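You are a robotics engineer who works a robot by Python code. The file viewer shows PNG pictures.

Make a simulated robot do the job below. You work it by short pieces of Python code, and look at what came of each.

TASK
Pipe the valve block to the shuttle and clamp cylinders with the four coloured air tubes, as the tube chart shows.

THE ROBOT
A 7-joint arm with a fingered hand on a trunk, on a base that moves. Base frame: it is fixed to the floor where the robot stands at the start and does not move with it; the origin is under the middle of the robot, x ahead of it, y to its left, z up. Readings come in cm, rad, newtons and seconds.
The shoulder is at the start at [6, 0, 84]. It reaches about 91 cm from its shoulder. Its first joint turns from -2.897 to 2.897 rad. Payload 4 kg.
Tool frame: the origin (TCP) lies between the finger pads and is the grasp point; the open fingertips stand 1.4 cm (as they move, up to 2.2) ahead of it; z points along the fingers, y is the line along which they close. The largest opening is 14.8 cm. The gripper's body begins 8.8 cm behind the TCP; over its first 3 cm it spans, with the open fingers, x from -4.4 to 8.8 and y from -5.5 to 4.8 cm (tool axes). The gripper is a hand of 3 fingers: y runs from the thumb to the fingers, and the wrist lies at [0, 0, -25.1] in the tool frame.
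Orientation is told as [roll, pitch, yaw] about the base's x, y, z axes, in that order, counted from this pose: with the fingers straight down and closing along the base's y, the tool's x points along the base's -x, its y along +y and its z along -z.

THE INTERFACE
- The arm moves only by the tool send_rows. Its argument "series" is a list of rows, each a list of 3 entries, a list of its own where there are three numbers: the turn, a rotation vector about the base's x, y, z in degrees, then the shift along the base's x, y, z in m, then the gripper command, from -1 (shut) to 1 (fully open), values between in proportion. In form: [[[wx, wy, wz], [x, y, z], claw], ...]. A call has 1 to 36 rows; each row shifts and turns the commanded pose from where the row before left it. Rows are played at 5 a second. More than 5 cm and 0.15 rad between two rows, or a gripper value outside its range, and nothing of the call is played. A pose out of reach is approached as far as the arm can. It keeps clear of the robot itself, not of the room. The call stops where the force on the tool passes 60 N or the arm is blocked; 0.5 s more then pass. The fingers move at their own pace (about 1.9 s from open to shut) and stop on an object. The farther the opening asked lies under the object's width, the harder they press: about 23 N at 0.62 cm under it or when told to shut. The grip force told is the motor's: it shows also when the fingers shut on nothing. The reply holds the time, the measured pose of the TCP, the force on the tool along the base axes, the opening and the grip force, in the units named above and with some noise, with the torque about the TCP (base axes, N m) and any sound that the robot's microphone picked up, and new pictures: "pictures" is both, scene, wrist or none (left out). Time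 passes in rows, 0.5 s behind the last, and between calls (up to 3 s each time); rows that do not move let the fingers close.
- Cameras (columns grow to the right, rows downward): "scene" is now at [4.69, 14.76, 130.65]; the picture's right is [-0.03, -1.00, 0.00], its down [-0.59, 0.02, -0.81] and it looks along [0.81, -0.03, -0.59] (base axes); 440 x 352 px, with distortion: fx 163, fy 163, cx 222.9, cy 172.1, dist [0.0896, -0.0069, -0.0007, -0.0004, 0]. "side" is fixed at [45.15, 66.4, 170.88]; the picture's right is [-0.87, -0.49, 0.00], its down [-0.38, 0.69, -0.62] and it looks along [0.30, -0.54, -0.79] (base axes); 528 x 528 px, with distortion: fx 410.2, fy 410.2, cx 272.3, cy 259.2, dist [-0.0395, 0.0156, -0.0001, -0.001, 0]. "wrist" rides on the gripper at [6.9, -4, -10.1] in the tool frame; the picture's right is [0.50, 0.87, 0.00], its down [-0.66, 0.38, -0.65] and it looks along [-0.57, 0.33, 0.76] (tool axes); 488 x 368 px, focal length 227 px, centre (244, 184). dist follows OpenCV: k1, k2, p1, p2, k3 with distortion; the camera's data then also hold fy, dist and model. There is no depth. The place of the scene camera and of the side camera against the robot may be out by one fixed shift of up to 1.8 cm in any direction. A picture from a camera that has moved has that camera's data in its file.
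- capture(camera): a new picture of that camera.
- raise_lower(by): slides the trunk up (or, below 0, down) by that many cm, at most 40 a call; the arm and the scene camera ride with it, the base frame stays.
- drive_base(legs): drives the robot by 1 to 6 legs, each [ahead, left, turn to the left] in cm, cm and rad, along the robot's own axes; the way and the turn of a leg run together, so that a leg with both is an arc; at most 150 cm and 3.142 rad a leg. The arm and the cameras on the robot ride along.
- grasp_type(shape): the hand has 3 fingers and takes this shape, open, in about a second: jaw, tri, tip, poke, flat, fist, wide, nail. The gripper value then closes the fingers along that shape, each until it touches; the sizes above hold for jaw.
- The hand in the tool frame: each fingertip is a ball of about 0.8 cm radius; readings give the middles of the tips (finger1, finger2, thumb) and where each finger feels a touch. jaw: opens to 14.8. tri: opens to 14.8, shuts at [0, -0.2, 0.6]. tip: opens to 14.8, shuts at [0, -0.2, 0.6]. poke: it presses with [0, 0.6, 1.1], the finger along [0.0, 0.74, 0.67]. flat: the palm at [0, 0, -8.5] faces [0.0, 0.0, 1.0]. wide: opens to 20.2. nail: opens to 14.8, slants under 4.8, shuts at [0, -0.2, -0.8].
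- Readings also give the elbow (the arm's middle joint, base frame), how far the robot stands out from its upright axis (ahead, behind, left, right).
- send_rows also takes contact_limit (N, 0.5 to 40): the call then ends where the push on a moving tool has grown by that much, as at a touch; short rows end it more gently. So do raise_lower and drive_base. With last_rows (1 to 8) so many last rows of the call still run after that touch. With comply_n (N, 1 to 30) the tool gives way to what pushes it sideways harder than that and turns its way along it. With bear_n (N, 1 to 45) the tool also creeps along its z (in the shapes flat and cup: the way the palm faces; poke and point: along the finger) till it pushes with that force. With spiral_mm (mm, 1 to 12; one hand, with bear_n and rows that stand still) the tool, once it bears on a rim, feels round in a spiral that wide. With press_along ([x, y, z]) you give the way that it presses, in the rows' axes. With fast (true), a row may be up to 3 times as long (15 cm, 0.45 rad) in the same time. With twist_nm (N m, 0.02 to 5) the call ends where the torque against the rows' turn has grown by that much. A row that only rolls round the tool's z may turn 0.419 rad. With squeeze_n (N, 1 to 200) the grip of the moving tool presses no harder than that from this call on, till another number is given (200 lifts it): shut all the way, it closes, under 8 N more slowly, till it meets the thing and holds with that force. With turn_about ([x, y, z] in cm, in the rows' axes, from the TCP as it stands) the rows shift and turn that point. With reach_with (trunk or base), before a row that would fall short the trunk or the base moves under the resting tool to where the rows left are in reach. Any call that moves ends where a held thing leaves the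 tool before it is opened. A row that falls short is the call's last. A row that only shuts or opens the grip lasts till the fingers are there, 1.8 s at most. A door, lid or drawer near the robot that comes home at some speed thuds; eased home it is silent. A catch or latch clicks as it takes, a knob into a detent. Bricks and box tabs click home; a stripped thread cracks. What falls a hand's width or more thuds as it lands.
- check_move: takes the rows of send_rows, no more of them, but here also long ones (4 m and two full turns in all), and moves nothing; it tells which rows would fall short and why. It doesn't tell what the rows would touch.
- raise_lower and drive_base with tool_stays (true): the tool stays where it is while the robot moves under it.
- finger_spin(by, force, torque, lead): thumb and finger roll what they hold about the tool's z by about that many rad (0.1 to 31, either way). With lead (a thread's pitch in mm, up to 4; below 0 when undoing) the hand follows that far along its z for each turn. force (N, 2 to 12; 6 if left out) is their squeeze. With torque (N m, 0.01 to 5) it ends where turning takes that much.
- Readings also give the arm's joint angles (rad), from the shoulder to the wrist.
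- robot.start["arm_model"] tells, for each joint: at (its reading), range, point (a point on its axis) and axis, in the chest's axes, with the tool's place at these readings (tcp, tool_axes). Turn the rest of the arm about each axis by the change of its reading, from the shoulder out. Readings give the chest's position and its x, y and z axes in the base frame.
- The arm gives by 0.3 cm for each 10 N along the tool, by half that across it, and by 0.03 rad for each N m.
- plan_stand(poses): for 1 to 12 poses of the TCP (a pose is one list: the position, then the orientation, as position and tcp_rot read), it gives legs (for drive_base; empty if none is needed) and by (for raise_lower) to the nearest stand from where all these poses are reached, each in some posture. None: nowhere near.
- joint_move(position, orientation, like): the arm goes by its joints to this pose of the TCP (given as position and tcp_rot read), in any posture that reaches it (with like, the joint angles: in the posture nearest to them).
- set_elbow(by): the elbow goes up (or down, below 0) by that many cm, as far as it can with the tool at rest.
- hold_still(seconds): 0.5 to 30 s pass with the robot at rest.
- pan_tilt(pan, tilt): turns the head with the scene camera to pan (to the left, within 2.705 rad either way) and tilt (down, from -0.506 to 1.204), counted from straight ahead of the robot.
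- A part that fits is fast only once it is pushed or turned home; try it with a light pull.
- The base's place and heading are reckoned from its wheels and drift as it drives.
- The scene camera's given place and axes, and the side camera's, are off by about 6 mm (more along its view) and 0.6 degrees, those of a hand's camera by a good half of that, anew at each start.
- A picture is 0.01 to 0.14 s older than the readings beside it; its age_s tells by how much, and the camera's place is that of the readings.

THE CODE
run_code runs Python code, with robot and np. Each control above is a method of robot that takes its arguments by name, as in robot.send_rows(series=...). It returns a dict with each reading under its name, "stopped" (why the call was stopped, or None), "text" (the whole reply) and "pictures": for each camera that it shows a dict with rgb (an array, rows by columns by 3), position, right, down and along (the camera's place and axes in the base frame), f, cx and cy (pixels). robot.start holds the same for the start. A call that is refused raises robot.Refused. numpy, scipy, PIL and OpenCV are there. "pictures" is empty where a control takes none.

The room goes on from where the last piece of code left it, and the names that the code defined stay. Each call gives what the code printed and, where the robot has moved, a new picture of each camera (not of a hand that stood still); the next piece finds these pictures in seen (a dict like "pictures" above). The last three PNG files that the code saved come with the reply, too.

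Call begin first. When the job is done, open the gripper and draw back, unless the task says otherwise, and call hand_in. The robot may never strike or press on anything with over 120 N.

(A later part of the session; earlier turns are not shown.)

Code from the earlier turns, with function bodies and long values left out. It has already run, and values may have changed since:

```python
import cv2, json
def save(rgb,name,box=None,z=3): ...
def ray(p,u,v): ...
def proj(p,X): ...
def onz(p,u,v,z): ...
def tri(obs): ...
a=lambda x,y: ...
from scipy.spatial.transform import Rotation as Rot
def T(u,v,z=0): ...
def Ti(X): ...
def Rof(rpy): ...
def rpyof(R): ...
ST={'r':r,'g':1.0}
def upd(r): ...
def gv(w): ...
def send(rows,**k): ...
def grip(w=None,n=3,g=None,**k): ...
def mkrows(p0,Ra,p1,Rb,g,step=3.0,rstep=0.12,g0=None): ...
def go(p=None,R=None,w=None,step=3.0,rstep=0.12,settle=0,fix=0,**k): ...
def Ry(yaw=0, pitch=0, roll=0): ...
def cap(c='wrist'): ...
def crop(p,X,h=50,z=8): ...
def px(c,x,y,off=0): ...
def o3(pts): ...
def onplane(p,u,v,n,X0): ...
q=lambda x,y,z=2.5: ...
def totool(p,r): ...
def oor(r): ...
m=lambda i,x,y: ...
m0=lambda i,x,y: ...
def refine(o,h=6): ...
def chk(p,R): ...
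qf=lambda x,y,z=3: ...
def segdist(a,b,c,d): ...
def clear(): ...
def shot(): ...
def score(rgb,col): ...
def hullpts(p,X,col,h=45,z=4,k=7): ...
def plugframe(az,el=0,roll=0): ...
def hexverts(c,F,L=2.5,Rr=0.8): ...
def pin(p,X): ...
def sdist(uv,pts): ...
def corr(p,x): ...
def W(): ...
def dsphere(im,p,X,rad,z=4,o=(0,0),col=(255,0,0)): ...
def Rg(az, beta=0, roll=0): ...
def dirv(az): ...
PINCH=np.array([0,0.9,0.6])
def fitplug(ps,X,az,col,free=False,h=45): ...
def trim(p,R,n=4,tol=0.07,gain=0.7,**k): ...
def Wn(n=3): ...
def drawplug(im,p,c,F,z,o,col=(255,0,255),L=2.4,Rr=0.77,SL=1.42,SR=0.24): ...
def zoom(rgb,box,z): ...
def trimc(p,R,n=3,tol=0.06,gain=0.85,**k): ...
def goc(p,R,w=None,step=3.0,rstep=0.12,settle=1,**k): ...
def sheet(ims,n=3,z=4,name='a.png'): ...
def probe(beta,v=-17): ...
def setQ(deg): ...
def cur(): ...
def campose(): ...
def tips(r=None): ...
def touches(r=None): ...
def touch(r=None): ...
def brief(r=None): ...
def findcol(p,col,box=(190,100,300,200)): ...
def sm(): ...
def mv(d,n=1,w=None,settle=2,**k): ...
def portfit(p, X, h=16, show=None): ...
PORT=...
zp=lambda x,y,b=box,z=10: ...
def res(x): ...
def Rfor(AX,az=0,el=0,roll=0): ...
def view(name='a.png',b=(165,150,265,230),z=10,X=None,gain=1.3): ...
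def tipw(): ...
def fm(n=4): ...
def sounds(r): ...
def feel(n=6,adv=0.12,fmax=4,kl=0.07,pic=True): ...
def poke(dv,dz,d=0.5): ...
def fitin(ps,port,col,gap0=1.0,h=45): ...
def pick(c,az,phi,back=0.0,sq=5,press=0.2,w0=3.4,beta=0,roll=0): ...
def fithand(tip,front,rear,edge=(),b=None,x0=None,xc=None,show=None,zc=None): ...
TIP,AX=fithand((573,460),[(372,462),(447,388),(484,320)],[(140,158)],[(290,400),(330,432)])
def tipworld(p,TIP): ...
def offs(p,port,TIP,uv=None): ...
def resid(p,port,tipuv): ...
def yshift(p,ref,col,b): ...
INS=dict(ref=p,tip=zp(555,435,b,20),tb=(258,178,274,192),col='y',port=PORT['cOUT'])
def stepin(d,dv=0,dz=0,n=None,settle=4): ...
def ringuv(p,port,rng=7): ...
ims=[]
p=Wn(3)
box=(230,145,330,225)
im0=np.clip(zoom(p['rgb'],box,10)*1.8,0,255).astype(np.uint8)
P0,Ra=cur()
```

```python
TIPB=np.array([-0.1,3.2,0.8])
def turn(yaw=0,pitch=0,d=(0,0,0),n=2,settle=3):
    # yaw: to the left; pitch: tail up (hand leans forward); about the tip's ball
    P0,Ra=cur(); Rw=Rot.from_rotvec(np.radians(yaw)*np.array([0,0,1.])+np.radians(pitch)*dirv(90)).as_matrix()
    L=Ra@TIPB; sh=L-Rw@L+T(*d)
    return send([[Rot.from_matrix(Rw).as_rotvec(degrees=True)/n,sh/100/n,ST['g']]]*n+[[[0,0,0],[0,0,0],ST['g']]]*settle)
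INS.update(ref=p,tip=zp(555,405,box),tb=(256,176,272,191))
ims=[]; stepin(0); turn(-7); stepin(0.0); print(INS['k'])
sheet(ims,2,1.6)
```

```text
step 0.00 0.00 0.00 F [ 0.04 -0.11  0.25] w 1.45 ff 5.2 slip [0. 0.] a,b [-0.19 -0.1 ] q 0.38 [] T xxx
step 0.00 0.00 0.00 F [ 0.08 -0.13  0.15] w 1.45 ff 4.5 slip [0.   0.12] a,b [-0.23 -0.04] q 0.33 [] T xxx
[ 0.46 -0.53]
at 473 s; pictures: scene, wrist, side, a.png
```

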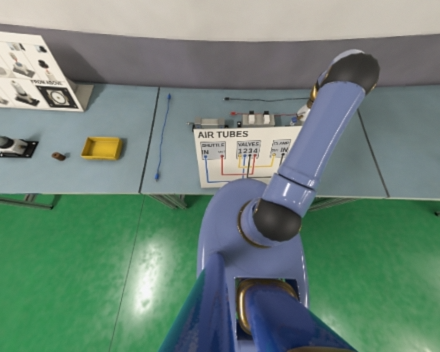

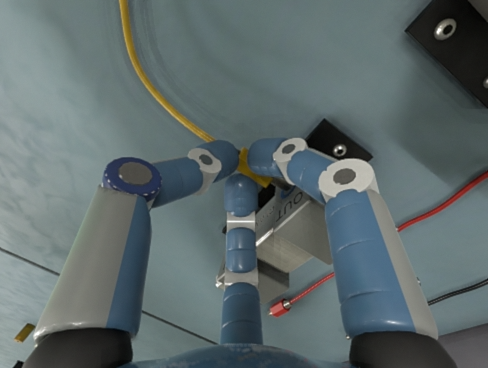

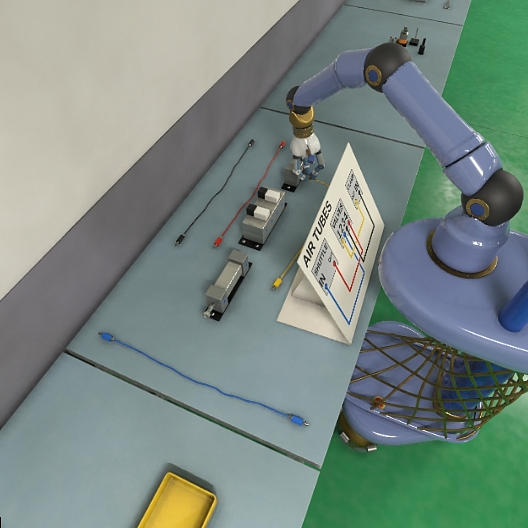

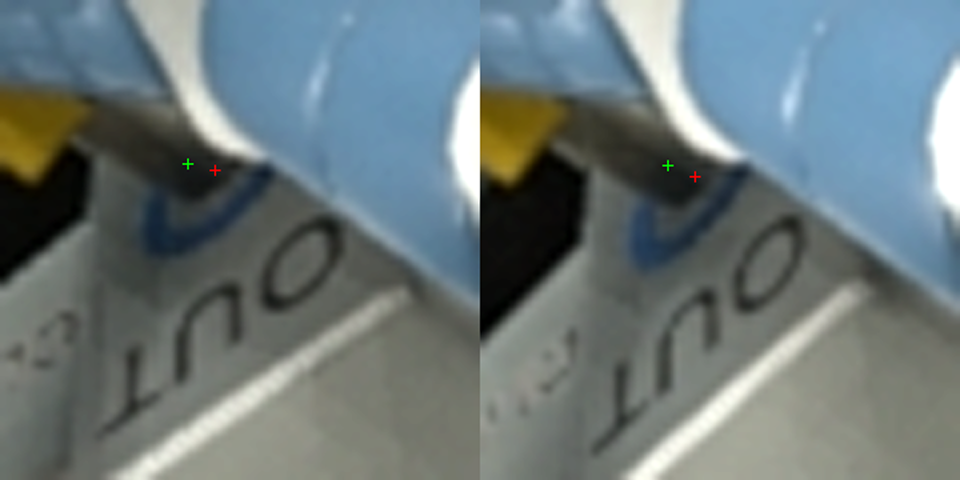

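```python
ims=[]
for i in range(7):
    F=stepin(0.15)
    if F[0]<-3: break
touch(); sheet(ims,min(len(ims),6),1)
```

```text
step 0.15 0.00 0.00 F [-0.82 -0.19 -0.02] w 1.57 ff 4.2 slip [-0.25  0.  ] a,b [-0.12 -0.05] q 0.31 [] T xxx
step 0.15 0.00 0.00 F [-0.24  0.14  0.04] w 1.58 ff 4.9 slip [-0.12 -0.12] a,b [-0.   -0.04] q 0.34 [] T xxx
step 0.15 0.00 0.00 F [-2.   -0.49  0.16] w 1.59 ff 4.6 slip [-0.75 -0.38] a,b [ 0.08 -0.05] q 0.33 [] T xxx
step 0.15 0.00 0.00 F [-3.34 -0.19  0.22] w 1.6 ff 4.7 slip [-1.25 -0.88] a,b [ 0.16 -0.07] q 0.30 [] T xxx
   tips [[1.09, 0.45, 0.38], [-1.05, 0.46, 0.43], [0.01, -1.32, 0.38]] touch [[0.7, 0.74, 1.11], [-0.71, 0.63, 1.07], [-0.05, -1.24, 1.11]]
at 478 s; pictures: scene, wrist, side, a.png
```

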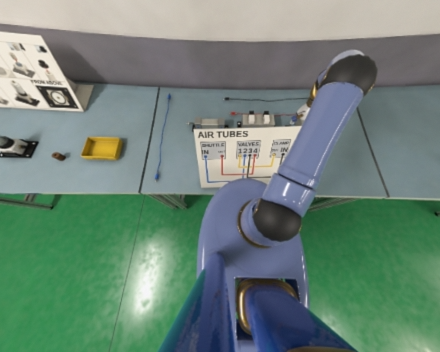

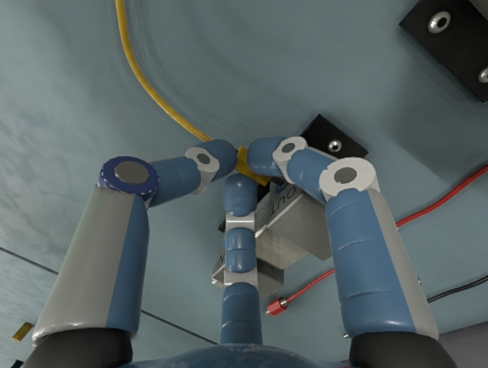

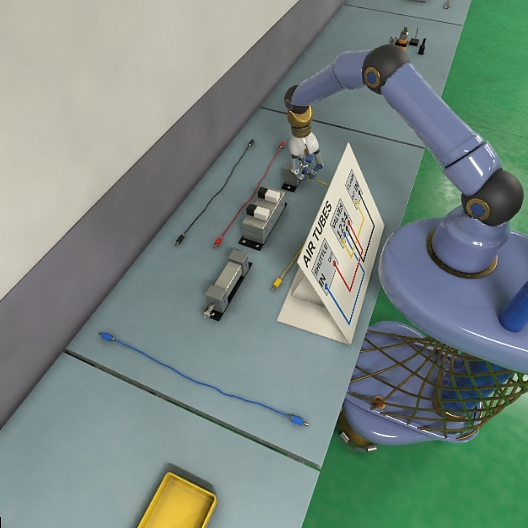

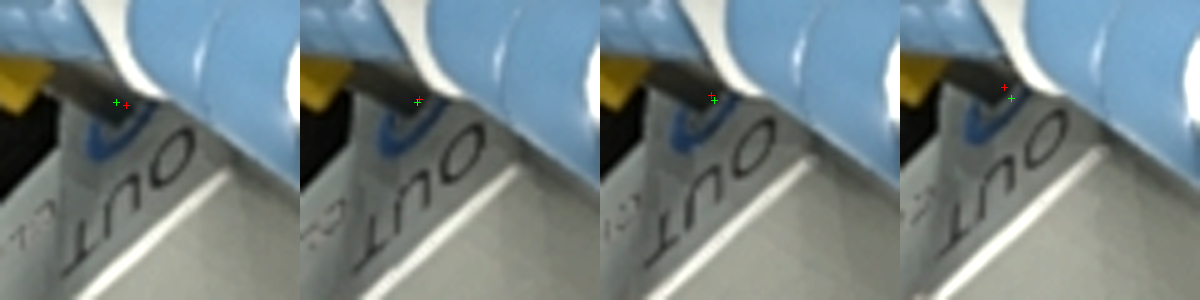

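```python
ims=[]
for yw,pt in [(0,3),(0,3),(-3,0),(0,-6),(0,-4),(6,0),(0,4),(-3,0)]:
    turn(yw,pt,settle=0); print((yw,pt),end=' '); F=stepin(0)
touch(); sheet(ims,4,1)
```

```text
(0, 3) step 0.00 0.00 0.00 F [-2.32 -0.64  0.22] w 1.6 ff 5.0 slip [-1.62 -1.  ] a,b [ 0.19 -0.06] q 0.24 [] T xxx
(0, 3) step 0.00 0.00 0.00 F [-2.29  0.25 -0.24] w 1.59 ff 4.9 slip [-1.5  -1.25] a,b [ 0.19 -0.07] q 0.21 [] T xxx
(-3, 0) step 0.00 0.00 0.00 F [-1.2   0.31  0.06] w 1.45 ff 5.2 slip [-3.75 -3.75] a,b [ 0.06 -0.08] q 0.17 [] T xxx
(0, -6) step 0.00 0.00 0.00 F [-0.58  0.21  0.21] w 1.52 ff 4.7 slip [-2.88 -2.75] a,b [ 0.11 -0.07] q 0.28 [] T xx-
(0, -4) step 0.00 0.00 0.00 F [-0.99 -0.13 -0.09] w 1.43 ff 4.5 slip [-3.75 -3.12] a,b [ 0.09 -0.04] q 0.34 [] T xx-
(6, 0) step 0.00 0.00 0.00 F [-0.51 -0.02  0.37] w 1.42 ff 4.6 slip [-4.25 -3.25] a,b [0.03 0.03] q 0.37 [] T xx-
(0, 4) step 0.00 0.00 0.00 F [-0.36 -0.55 -0.18] w 1.41 ff 4.7 slip [-4.   -2.75] a,b [0.05 0.03] q 0.33 [] T xx-
(-3, 0) step 0.00 0.00 0.00 F [-0.49 -0.58 -0.02] w 1.41 ff 4.9 slip [-4.75 -3.62] a,b [0.05 0.04] q 0.31 [] T xx-
   tips [[1.06, 0.44, 0.51], [-1.06, 0.4, 0.43], [0.06, -1.0, 0.3]] touch [[0.67, 0.74, 1.32], [-0.66, 0.71, 1.36], None]
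at 494 s; pictures: scene, wrist, side, a.png
```

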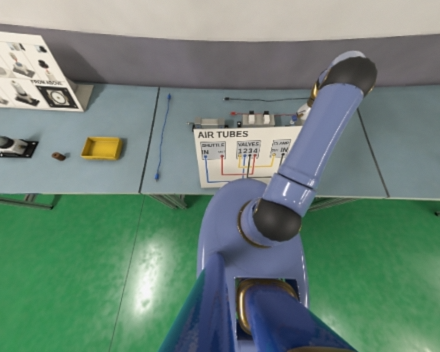

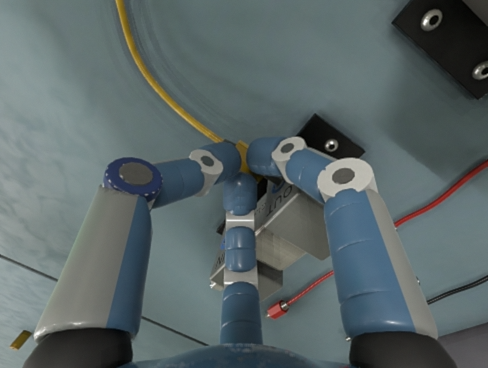

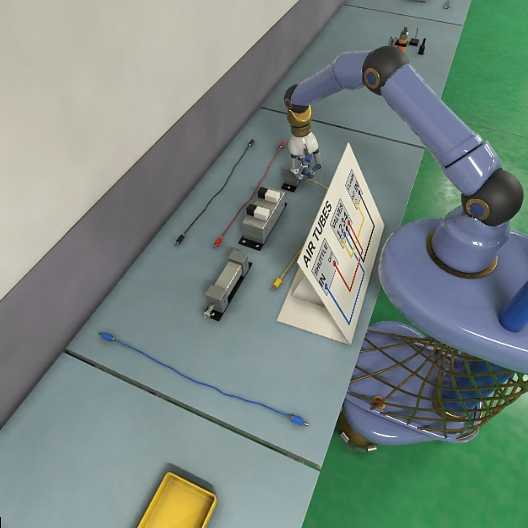

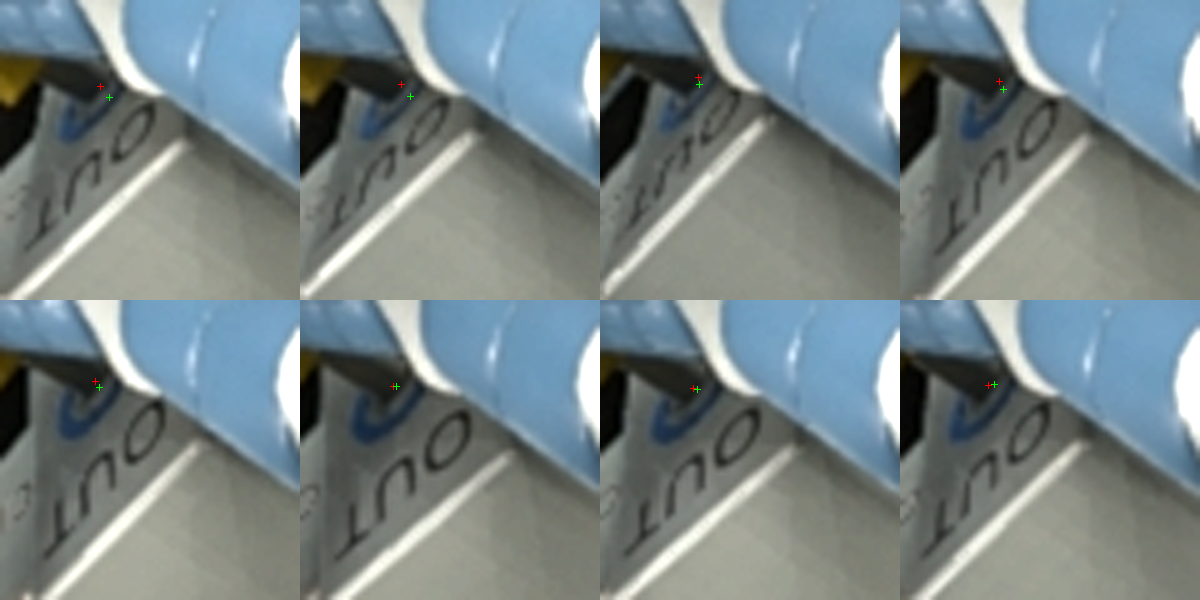

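```python
r=mv(T(0,0,0.15),1,w=2.2,settle=3); r=mv(T(-0.6,0,2.0),4,w=3,settle=0)
r=goc(T(80,-35,87),Rg(15,0),w=6,step=0.8,rstep=0.08,settle=3); p1=Wn(2)
r=goc(T(81.5,-37,88.5),Rg(-25,0),w=6,step=0.8,rstep=0.1,settle=3); p2=Wn(2)
r=goc(T(80,-38,89),Rg(60,0),w=6,step=0.8,rstep=0.12,settle=3); p3=Wn(2)
X=PORT['cOUT']-dirv(0)*2
try:
    c_,F=fitin([p1,p2,p3],PORT['cOUT'],'y')
except Exception as e: print(e)
ims=[]
for p in (p1,p2,p3):
    im,(u0,v0,z)=crop(p,X,45,7); ims.append(im)
save(np.hstack(ims),'a.png',None,1)
```

```text
gap 1.25 az 2.5 el 8.4 roll 19.0 off -0.03 0.02 rms 0.54 centre [ 81.63 -37.17  83.92]
at 503 s; pictures: scene, wrist, side, a.png
```

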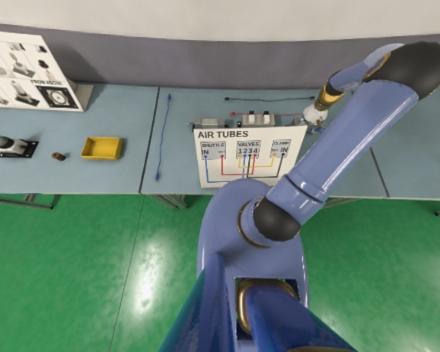

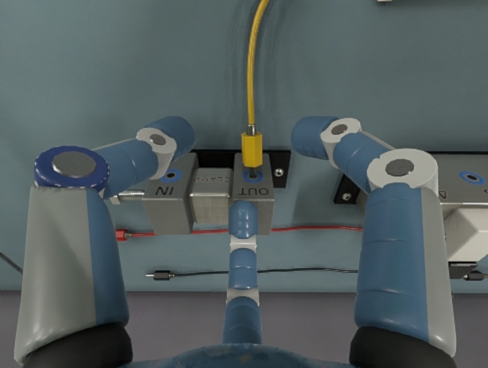

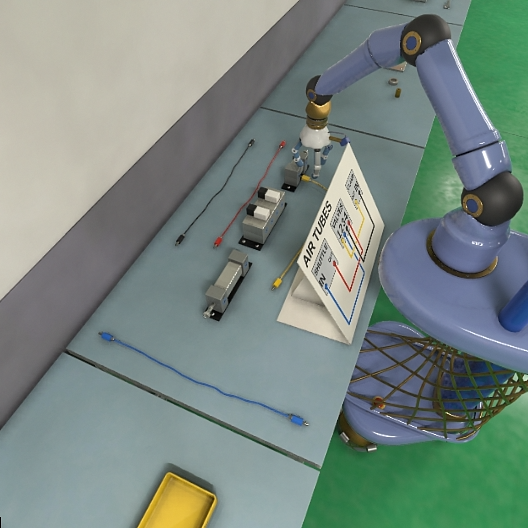

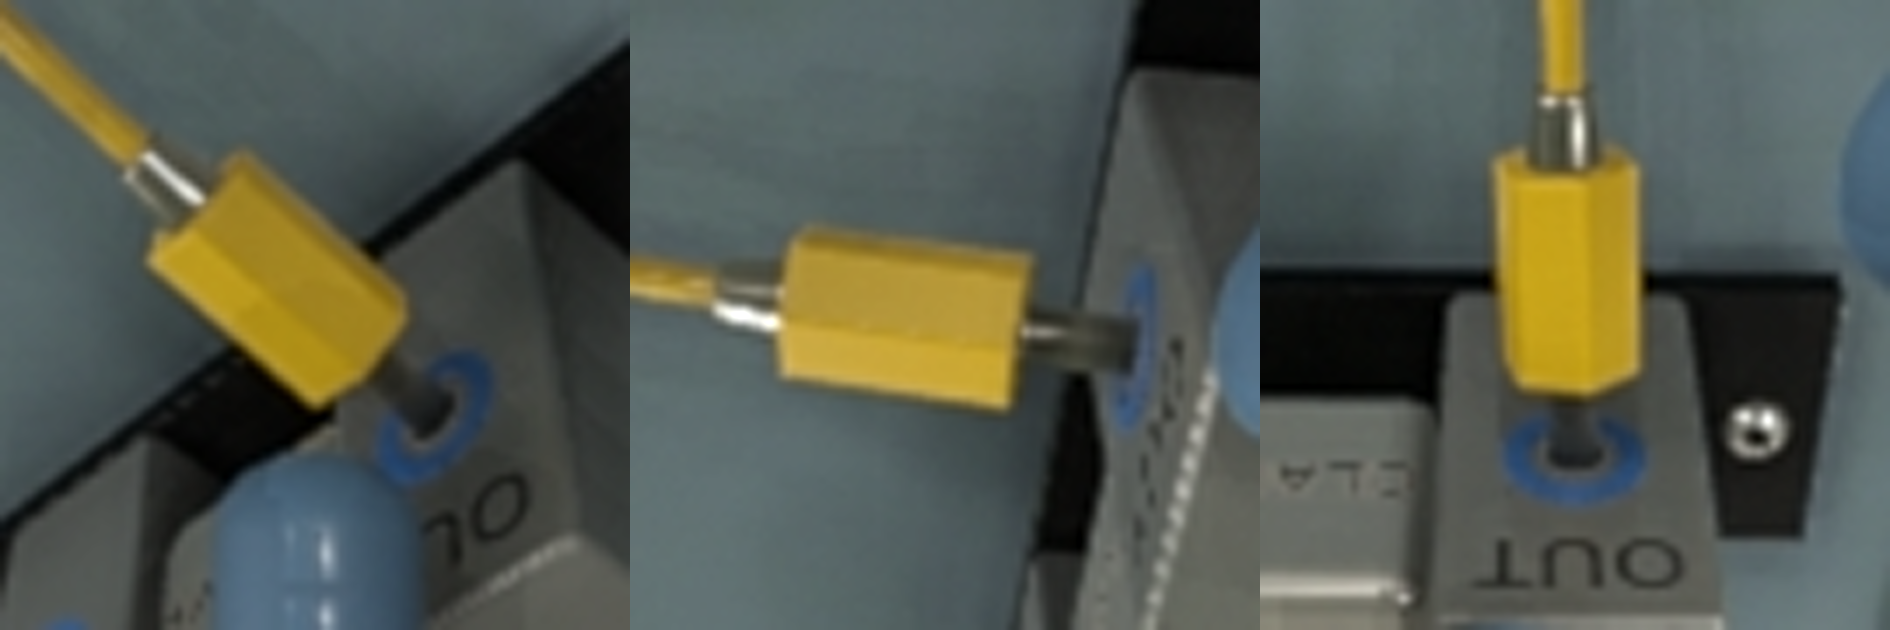

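```python
pp=c_-F[:,0]*0.3+[0,0,-0.15]
R=Rg(2.5+19,2); tgt=pp-R@PINCH
r=goc(tgt+[0,0,3.5],R,w=3.6,step=0.8,rstep=0.1,settle=2); trimc(tgt+[0,0,3.5],R,n=2); ims=[sm()]
r=goc(tgt+[0,0,1.2],R,step=0.4,settle=2); ims.append(sm())
r=goc(tgt,R,step=0.25,settle=2); brief(); touch(); print(Ti(tgt),Ti(campose()[0])); ims.append(sm())
p=Wn(2); c2,F2=fitin([p],PORT['cOUT'],'y'); P0,Ra=campose(); print('plug in hand',Ra.T@(c2-P0),Ra.T@F2[:,0])
sheet(ims,3,4)
```

```text
uvz [ 80.05 -37.57  84.47] F [-11.66   0.79   8.58] w 3.5 ff 0.2 clr 12.3 []
   tips [[2.15, 1.25, 0.6], [-2.06, 1.15, 0.47], [0.0, -2.63, 0.68]] touch [None, [-4.26, 2.91, -1.66], None]
[ 80.52 -37.5   84.35] [ 80.16 -37.66  84.57]
gap 1.12 az 3.3 el 11.7 roll -39.4 off -0.16 0.01 rms 0.81 centre [ 81.79 -37.32  83.79]
plug in hand [-0.27  1.66  0.75] [-0.3   0.93 -0.22]
at 510 s; pictures: scene, wrist, side, a.png
```

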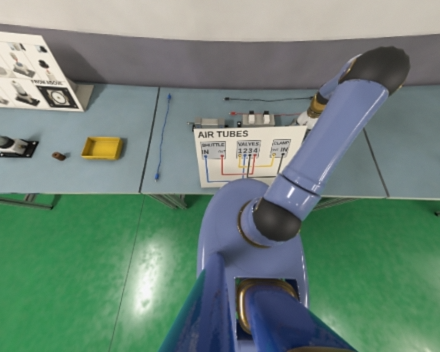

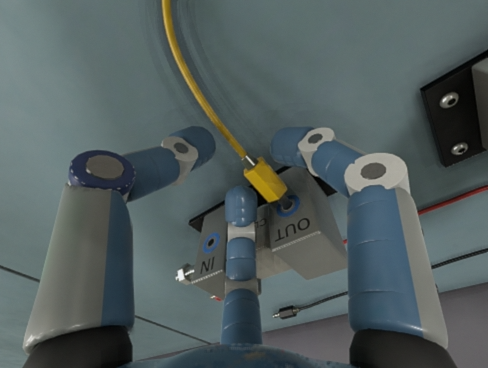

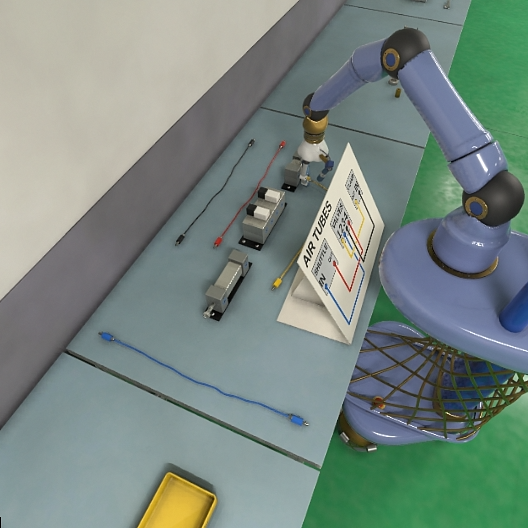

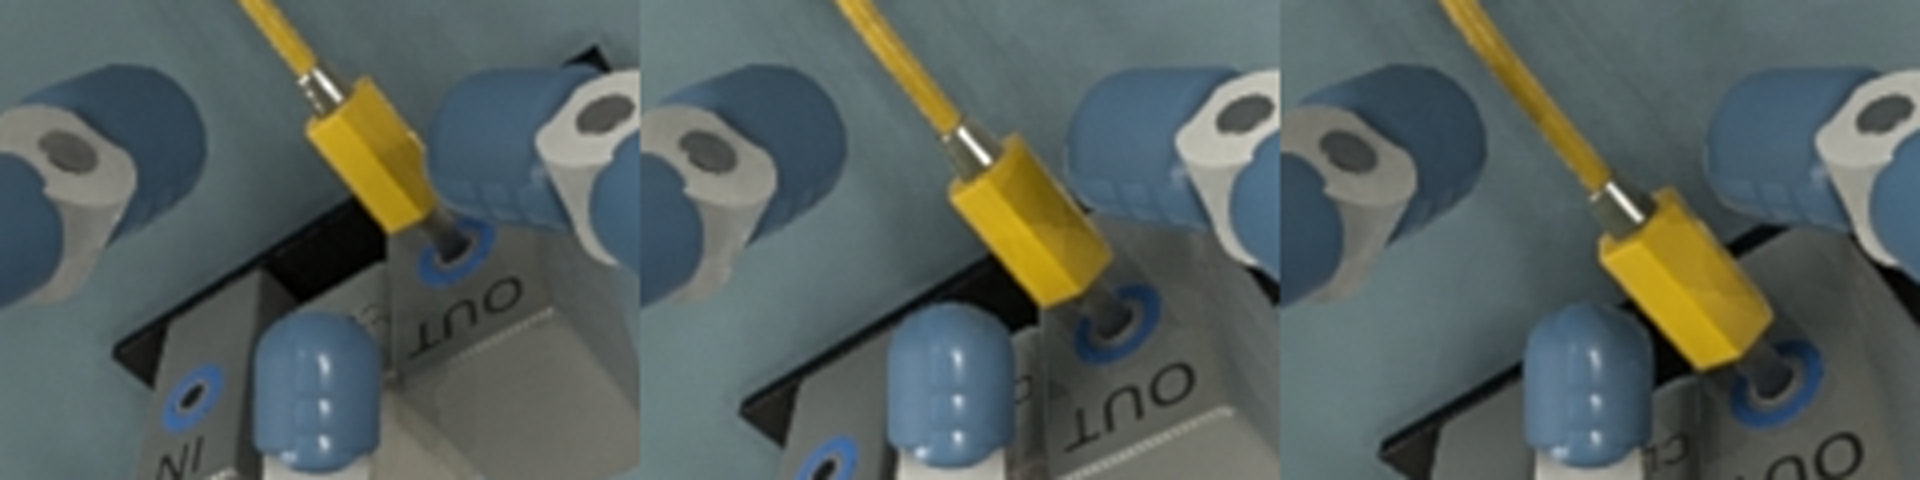

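```python
r=mv(T(-0.2,0,1.0),3,settle=0); r=mv(T(-0.5,0,4),4,settle=0)
r=goc(T(76,-39,94),Rg(0),step=1.5); 
r=upd(robot.grasp_type(shape='poke')); ST['g']=1.0; brief(); touch()
pk=Wn(1)
r=grip(g=-1,n=6); brief(); touch(); pk2=Wn(1); r=grip(g=1,n=6)
S=cap('side')
save(np.hstack([pk['rgb'],pk2['rgb'],cv2.resize(S['rgb'][80:172,280:380],None,fx=4,fy=4,interpolation=cv2.INTER_CUBIC)]),'a.png',None,1.4)
```

```text
uvz [ 75.98 -38.99  93.94] F [-0.33 -0.27 -0.8 ] w 0.0 ff 0.1 clr 11.9 []
   tips [[1.37, 0.78, -3.12], [-1.55, 0.76, -3.12], [0.02, 0.4, 0.43]] touch [None, None, None]
uvz [ 75.98 -38.99  93.94] F [ 0.06 -0.31  0.01] w 0.0 ff 0.1 clr 11.9 []
   tips [[1.69, 0.96, -3.24], [-1.64, 0.97, -3.35], [-0.03, 0.05, 0.57]] touch [None, None, None]
at 524 s; pictures: scene, wrist, side, a.png
```

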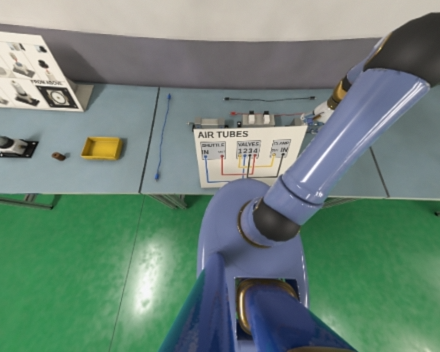

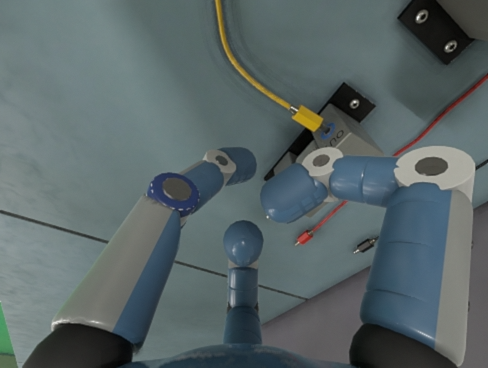

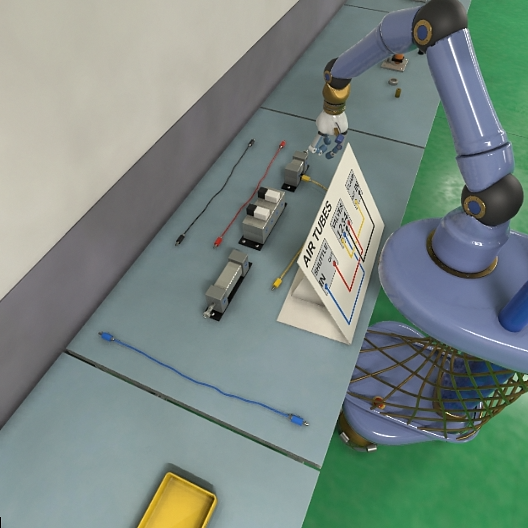

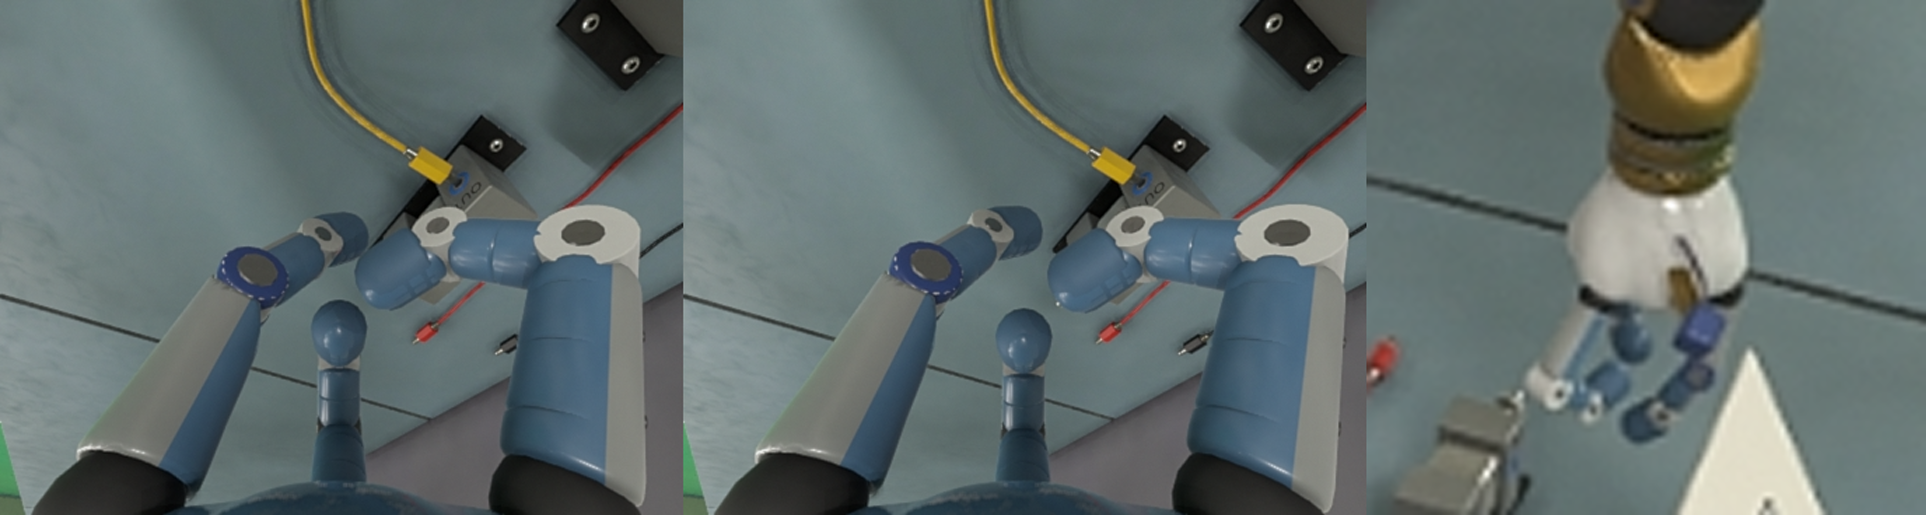

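```python
r=upd(robot.hold_still(seconds=1)); touch()
TH_=np.array([0,0.05,0.57])
R=Rg(0,-6)
r=goc(T(78.3,-37.2,88)-R@TH_,R,step=1,settle=3,contact_limit=3); p=Wn(2)
c2,F2=fitin([p],PORT['cOUT'],'y')
r=goc(T(78.3,-37.27,84.85)-R@TH_,R,step=0.5,settle=2,contact_limit=3); trimc(T(78.3,-37.27,84.85)-R@TH_,R,n=2); brief(); touch()
def thumbw(): P0,Ra=campose(); return Ti(P0+Ra@tips()[2])
print(thumbw())
ims=[]; 
def pstep(d,dv=0,dz=0,n=None,settle=4,pic=True):
    r=mv(T(d,dv,dz),n or max(1,int(abs(d)/0.15)),settle=settle); snd=sounds(r)
    if r['stopped']: print('  ',r['stopped'][:60]); r=upd(robot.hold_still(seconds=0.6))
    F=Ti(r['mean force'])
    if pic: ims.append(shot()['rgb'][120:220,200:320])
    print('step %.2f %.2f %.2f'%(d,dv,dz),'F',F,'tcp',Ti(r['position']),'th',tips()[2],snd,[None if t is None else np.round(t,1).tolist() for t in touches(r)])
    return F
pstep(0); pstep(0.8)
for i in range(6):
    F=pstep(0.15)
    if F[0]<-1.5: break
sheet(ims,4,4)
```

```text
tips [[1.69, 0.96, -3.24], [-1.64, 0.97, -3.35], [-0.03, 0.05, 0.57]] touch [None, None, None]
gap 1.15 az 5.3 el 13.9 roll -15.3 off -0.11 0.01 rms 0.66 centre [ 81.78 -37.35  83.69]
uvz [ 78.21 -37.24  85.3 ] F [-1.03  0.71  0.6 ] w 0.0 ff 0.0 clr 10.5 []
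   tips [[1.69, 0.96, -3.24], [-1.64, 0.97, -3.35], [-0.03, 0.05, 0.57]] touch [None, None, None]
[ 78.32 -37.32  84.85]
step 0.00 0.00 0.00 F [-0.04 -0.12 -0.12] tcp [ 78.2  -37.24  85.29] th [-0.03  0.05  0.57] [] [None, None, None]
step 0.80 0.00 0.00 F [ 0.04 -0.19 -0.39] tcp [ 78.91 -37.22  85.38] th [-0.03  0.05  0.57] [] [None, None, None]
step 0.15 0.00 0.00 F [ 0.13 -0.02  0.23] tcp [ 79.17 -37.23  85.3 ] th [-0.03  0.05  0.57] [] [None, None, None]
step 0.15 0.00 0.00 F [0.05 0.15 0.19] tcp [ 79.09 -37.24  85.3 ] th [-0.03  0.05  0.57] [] [None, None, None]
step 0.15 0.00 0.00 F [ 0.05 -0.06  0.18] tcp [ 79.29 -37.    85.39] th [-0.03  0.05  0.57] [] [None, None, None]
step 0.15 0.00 0.00 F [ 0.06  0.22 -0.15] tcp [ 79.48 -37.12  85.33] th [-0.03  0.05  0.57] [] [None, None, None]
step 0.15 0.00 0.00 F [ 0.27  0.23 -0.34] tcp [ 79.79 -37.14  85.32] th [-0.03  0.05  0.57] [] [None, None, None]
step 0.15 0.00 0.00 F [-0.17 -0.11  0.07] tcp [ 79.71 -37.21  85.37] th [-0.03  0.05  0.57] [] [None, None, None]
at 540 s; pictures: scene, wrist, side, a.png
```

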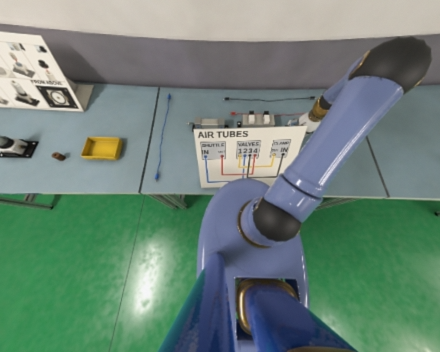

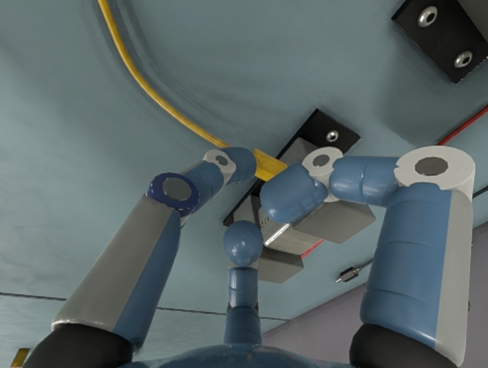

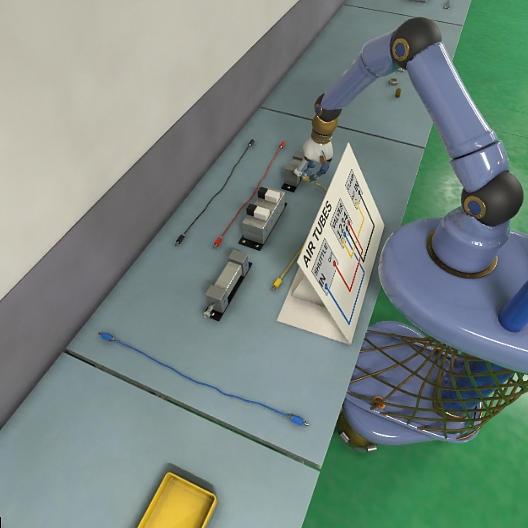

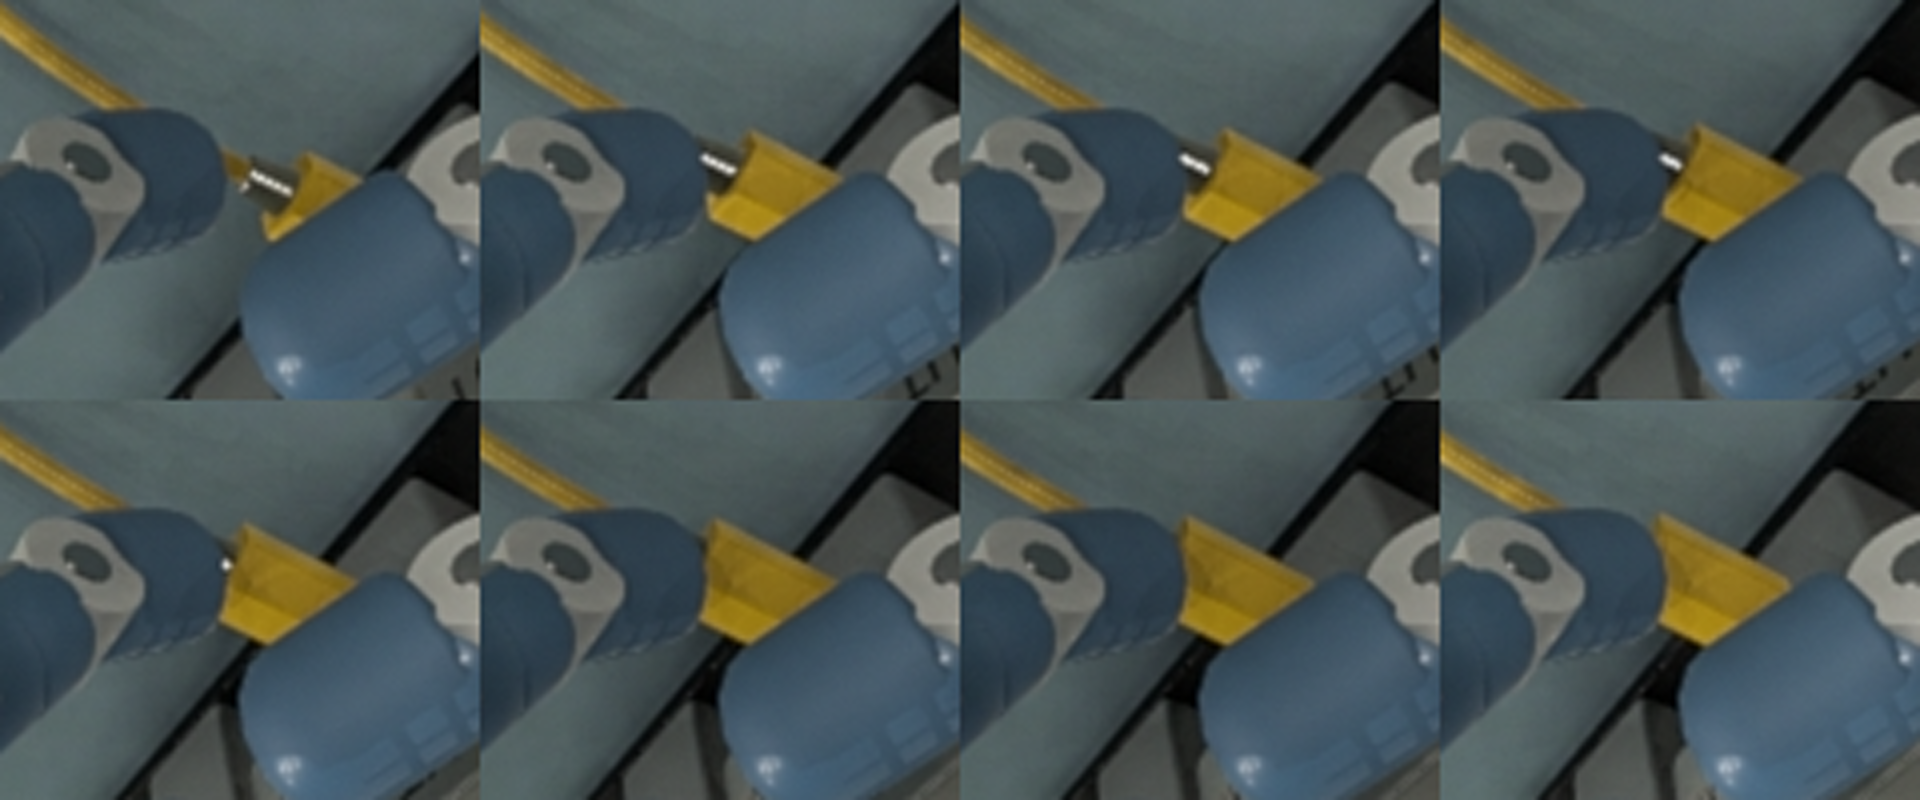

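```python
ims=[]
F=pstep(0.05,0,-0.2)
for i in range(5):
    F=pstep(0.12)
    if F[0]<-1.5: break
sheet(ims,3,4)
```

```text
step 0.05 0.00 -0.20 F [ 0.16  0.03 -0.31] tcp [ 79.87 -37.16  85.23] th [-0.03  0.05  0.57] [] [None, None, None]
step 0.12 0.00 0.00 F [ 0.04  0.47 -0.19] tcp [ 80.01 -37.07  85.28] th [-0.03  0.05  0.57] [] [None, None, None]
step 0.12 0.00 0.00 F [-0.07 -0.08  0.2 ] tcp [ 80.14 -37.25  85.08] th [-0.03  0.05  0.57] [] [None, None, None]
step 0.12 0.00 0.00 F [ 0.03  0.01 -0.17] tcp [ 80.24 -37.15  85.12] th [-0.03  0.05  0.57] [] [None, None, None]
step 0.12 0.00 0.00 F [-0.1  -0.09  0.15] tcp [ 80.38 -37.16  85.09] th [-0.03  0.05  0.57] [] [None, None, None]
step 0.12 0.00 0.00 F [0.15 0.04 0.2 ] tcp [ 80.55 -37.06  85.14] th [-0.03  0.05  0.57] [] [None, None, None]
at 547 s; pictures: scene, wrist, side, a.png
```

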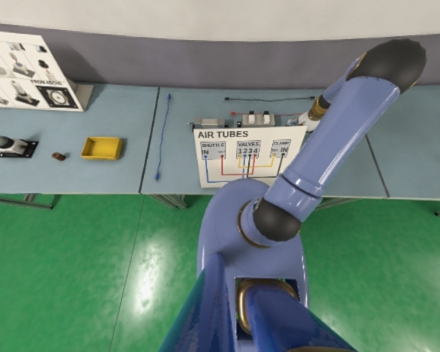

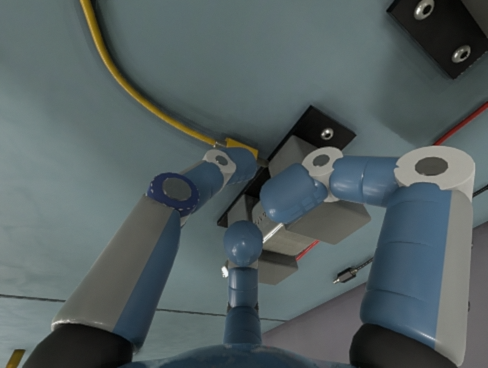

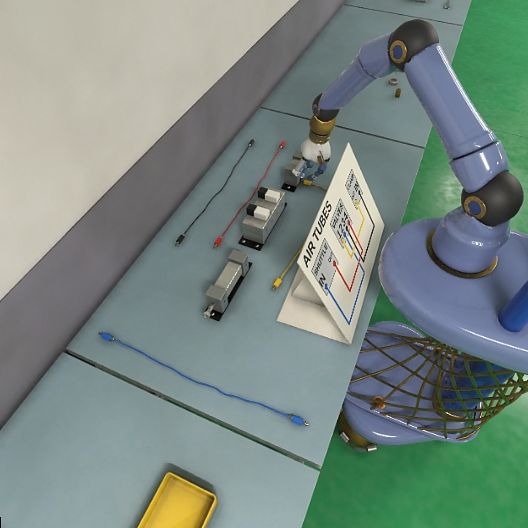

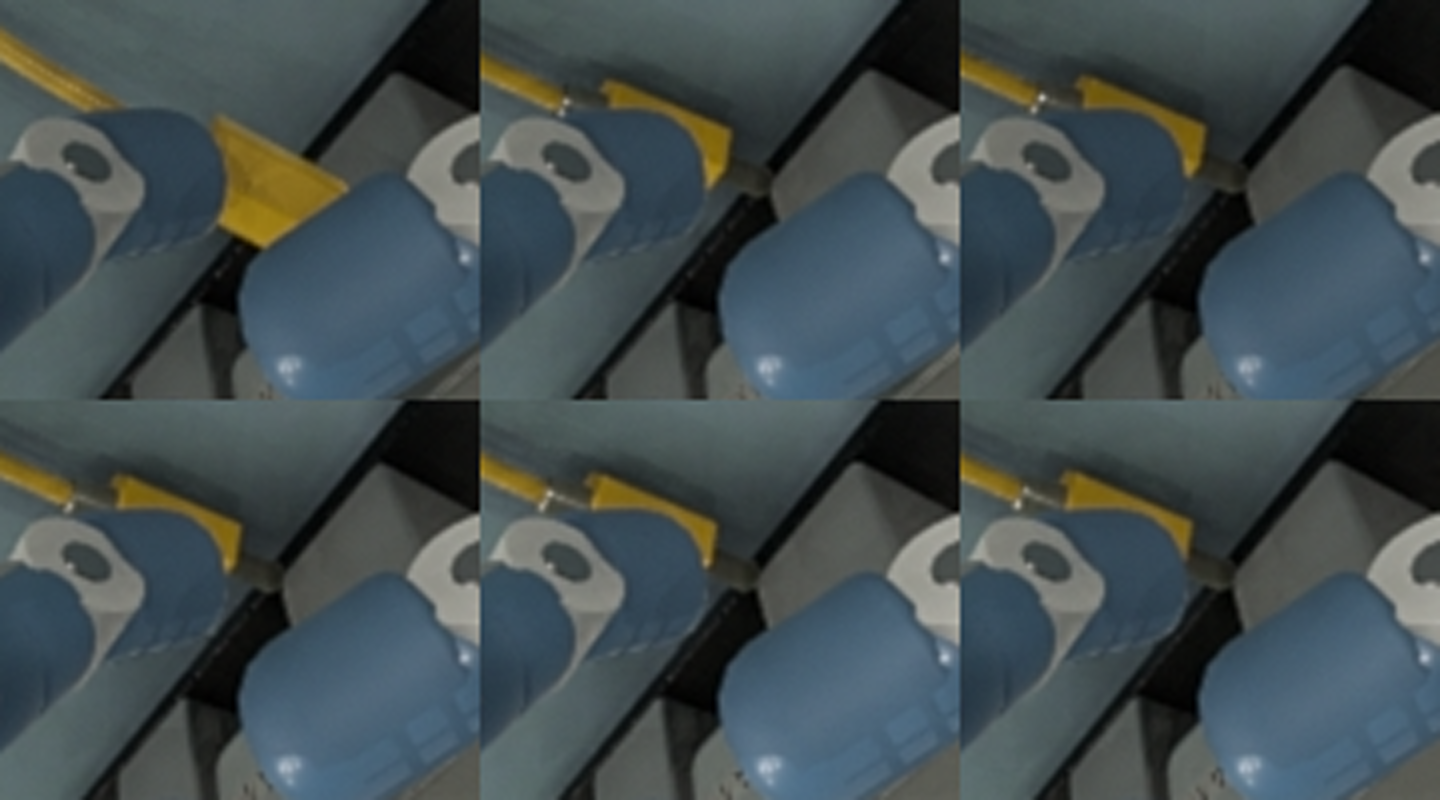

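```python
r=mv(T(-2,0,6),5,settle=0)
r=goc(T(76,-38,93),Rg(0),step=1.5)
r=upd(robot.grasp_type(shape='tip')); ST['g']=1.0
r=goc(T(76,-37,87),Rg(20),w=5,step=1.0,settle=3,contact_limit=4)
p=W(); c,az=fitplug([p],T(81,-37,80.75),0,'y')
def tubepts(p,col,z=80.22,thr=None,step=25):
    sc=score(p['rgb'],col); mk=(sc>(thr or {'y':60,'r':50,'b':45}[col])).astype(np.uint8)
    ys,xs=np.nonzero(mk); P=np.array([Ti(onz(p,x,y,z))[:2] for x,y in zip(xs[::3],ys[::3])])
    out=[]
    for X in P:
        if all(np.linalg.norm(X-o)>2.5 for o in out): out.append(P[np.linalg.norm(P-X,axis=1)<0.6].mean(0))
    return np.round(np.array(out),1).tolist()
print(tubepts(p,'y')); save(p['rgb'],'a.png',None,2)
```

```text
plug [ 83.63 -36.35  80.75] az -112.4 el 0.0 roll 86.6 rms 27.67
[[70.0, -33.2], [71.1, -35.5], [72.6, -37.5], [74.9, -38.5], [77.4, -38.9], [80.7, -38.4], [83.0, -38.6], [95.9, -25.3], [96.2, -36.7]]
at 553 s; pictures: scene, wrist, side, a.png
```

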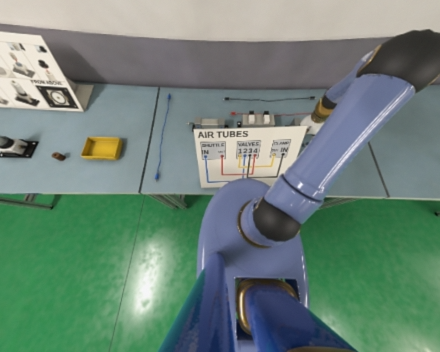

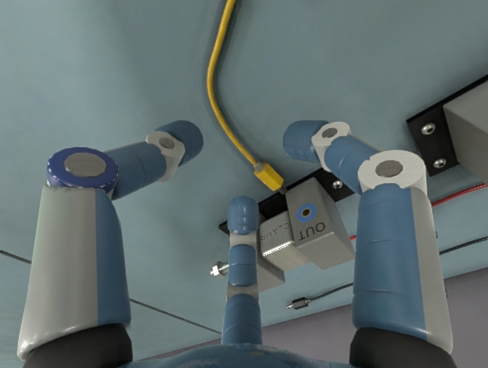

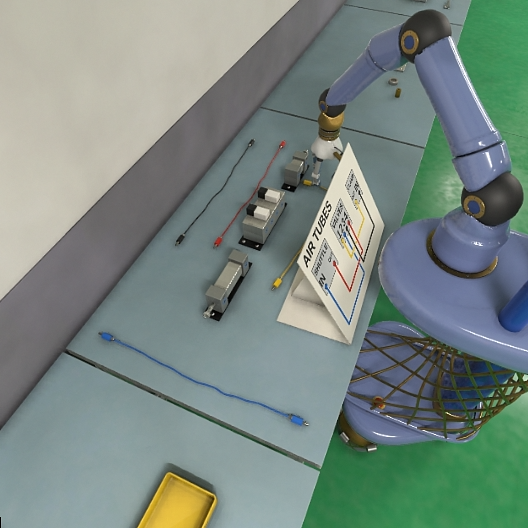

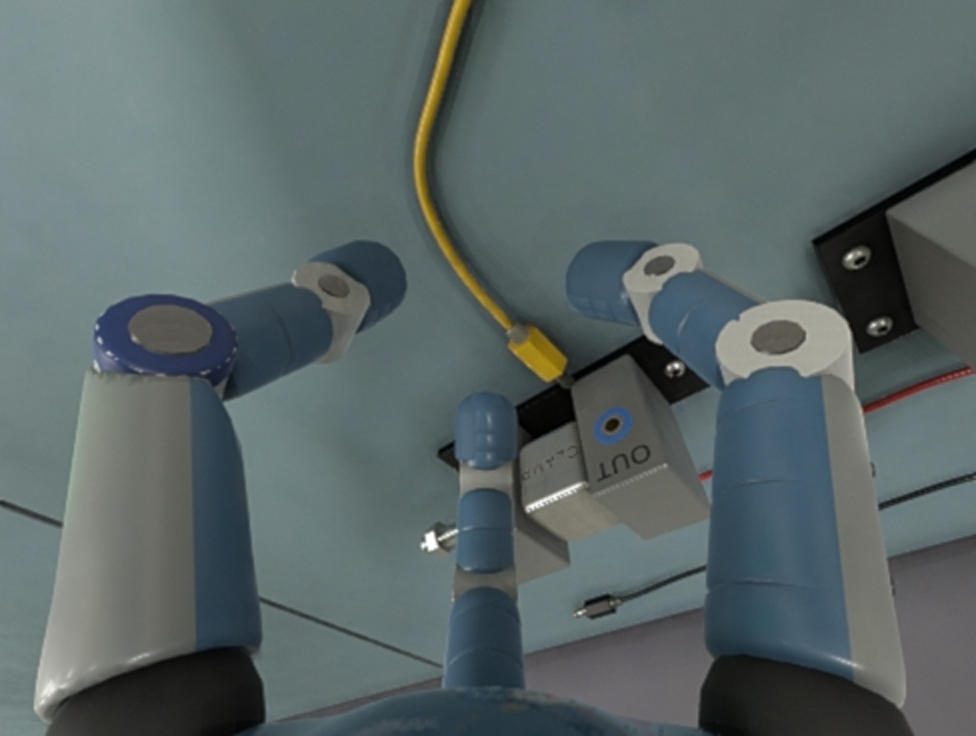

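```python
R=Rg(90,0)
r=goc(T(74.8,-35.8,84),R,w=0.3,step=1,settle=3,contact_limit=4)
r=goc(T(74.8,-35.8,81.58),R,step=0.3,settle=2,contact_limit=2.5); brief()
r=mv(T(-7,-3,0),15,contact_limit=5); brief()
r=mv([0,0,3],3)
r=goc(T(75,-41,86),Rg(10,0),w=5,step=1,settle=3)
p=W(); c,az=fitplug([p],findcol(p,'y',(170,60,320,200)),0,'y')
save(p['rgb'],'a.png',None,1.5)
```

```text
uvz [ 74.84 -35.62  81.55] F [-0.3   0.04  0.16] w 0.23 ff 0.3 clr 7.8 []
uvz [ 67.79 -38.61  81.66] F [0.81 0.3  1.64] w 0.12 ff 0.0 clr 9.2 []
plug [ 75.65 -42.54  80.75] az -8.3 el 0.0 roll 0.8 rms 0.33
at 567 s; pictures: scene, wrist, side, a.png
```

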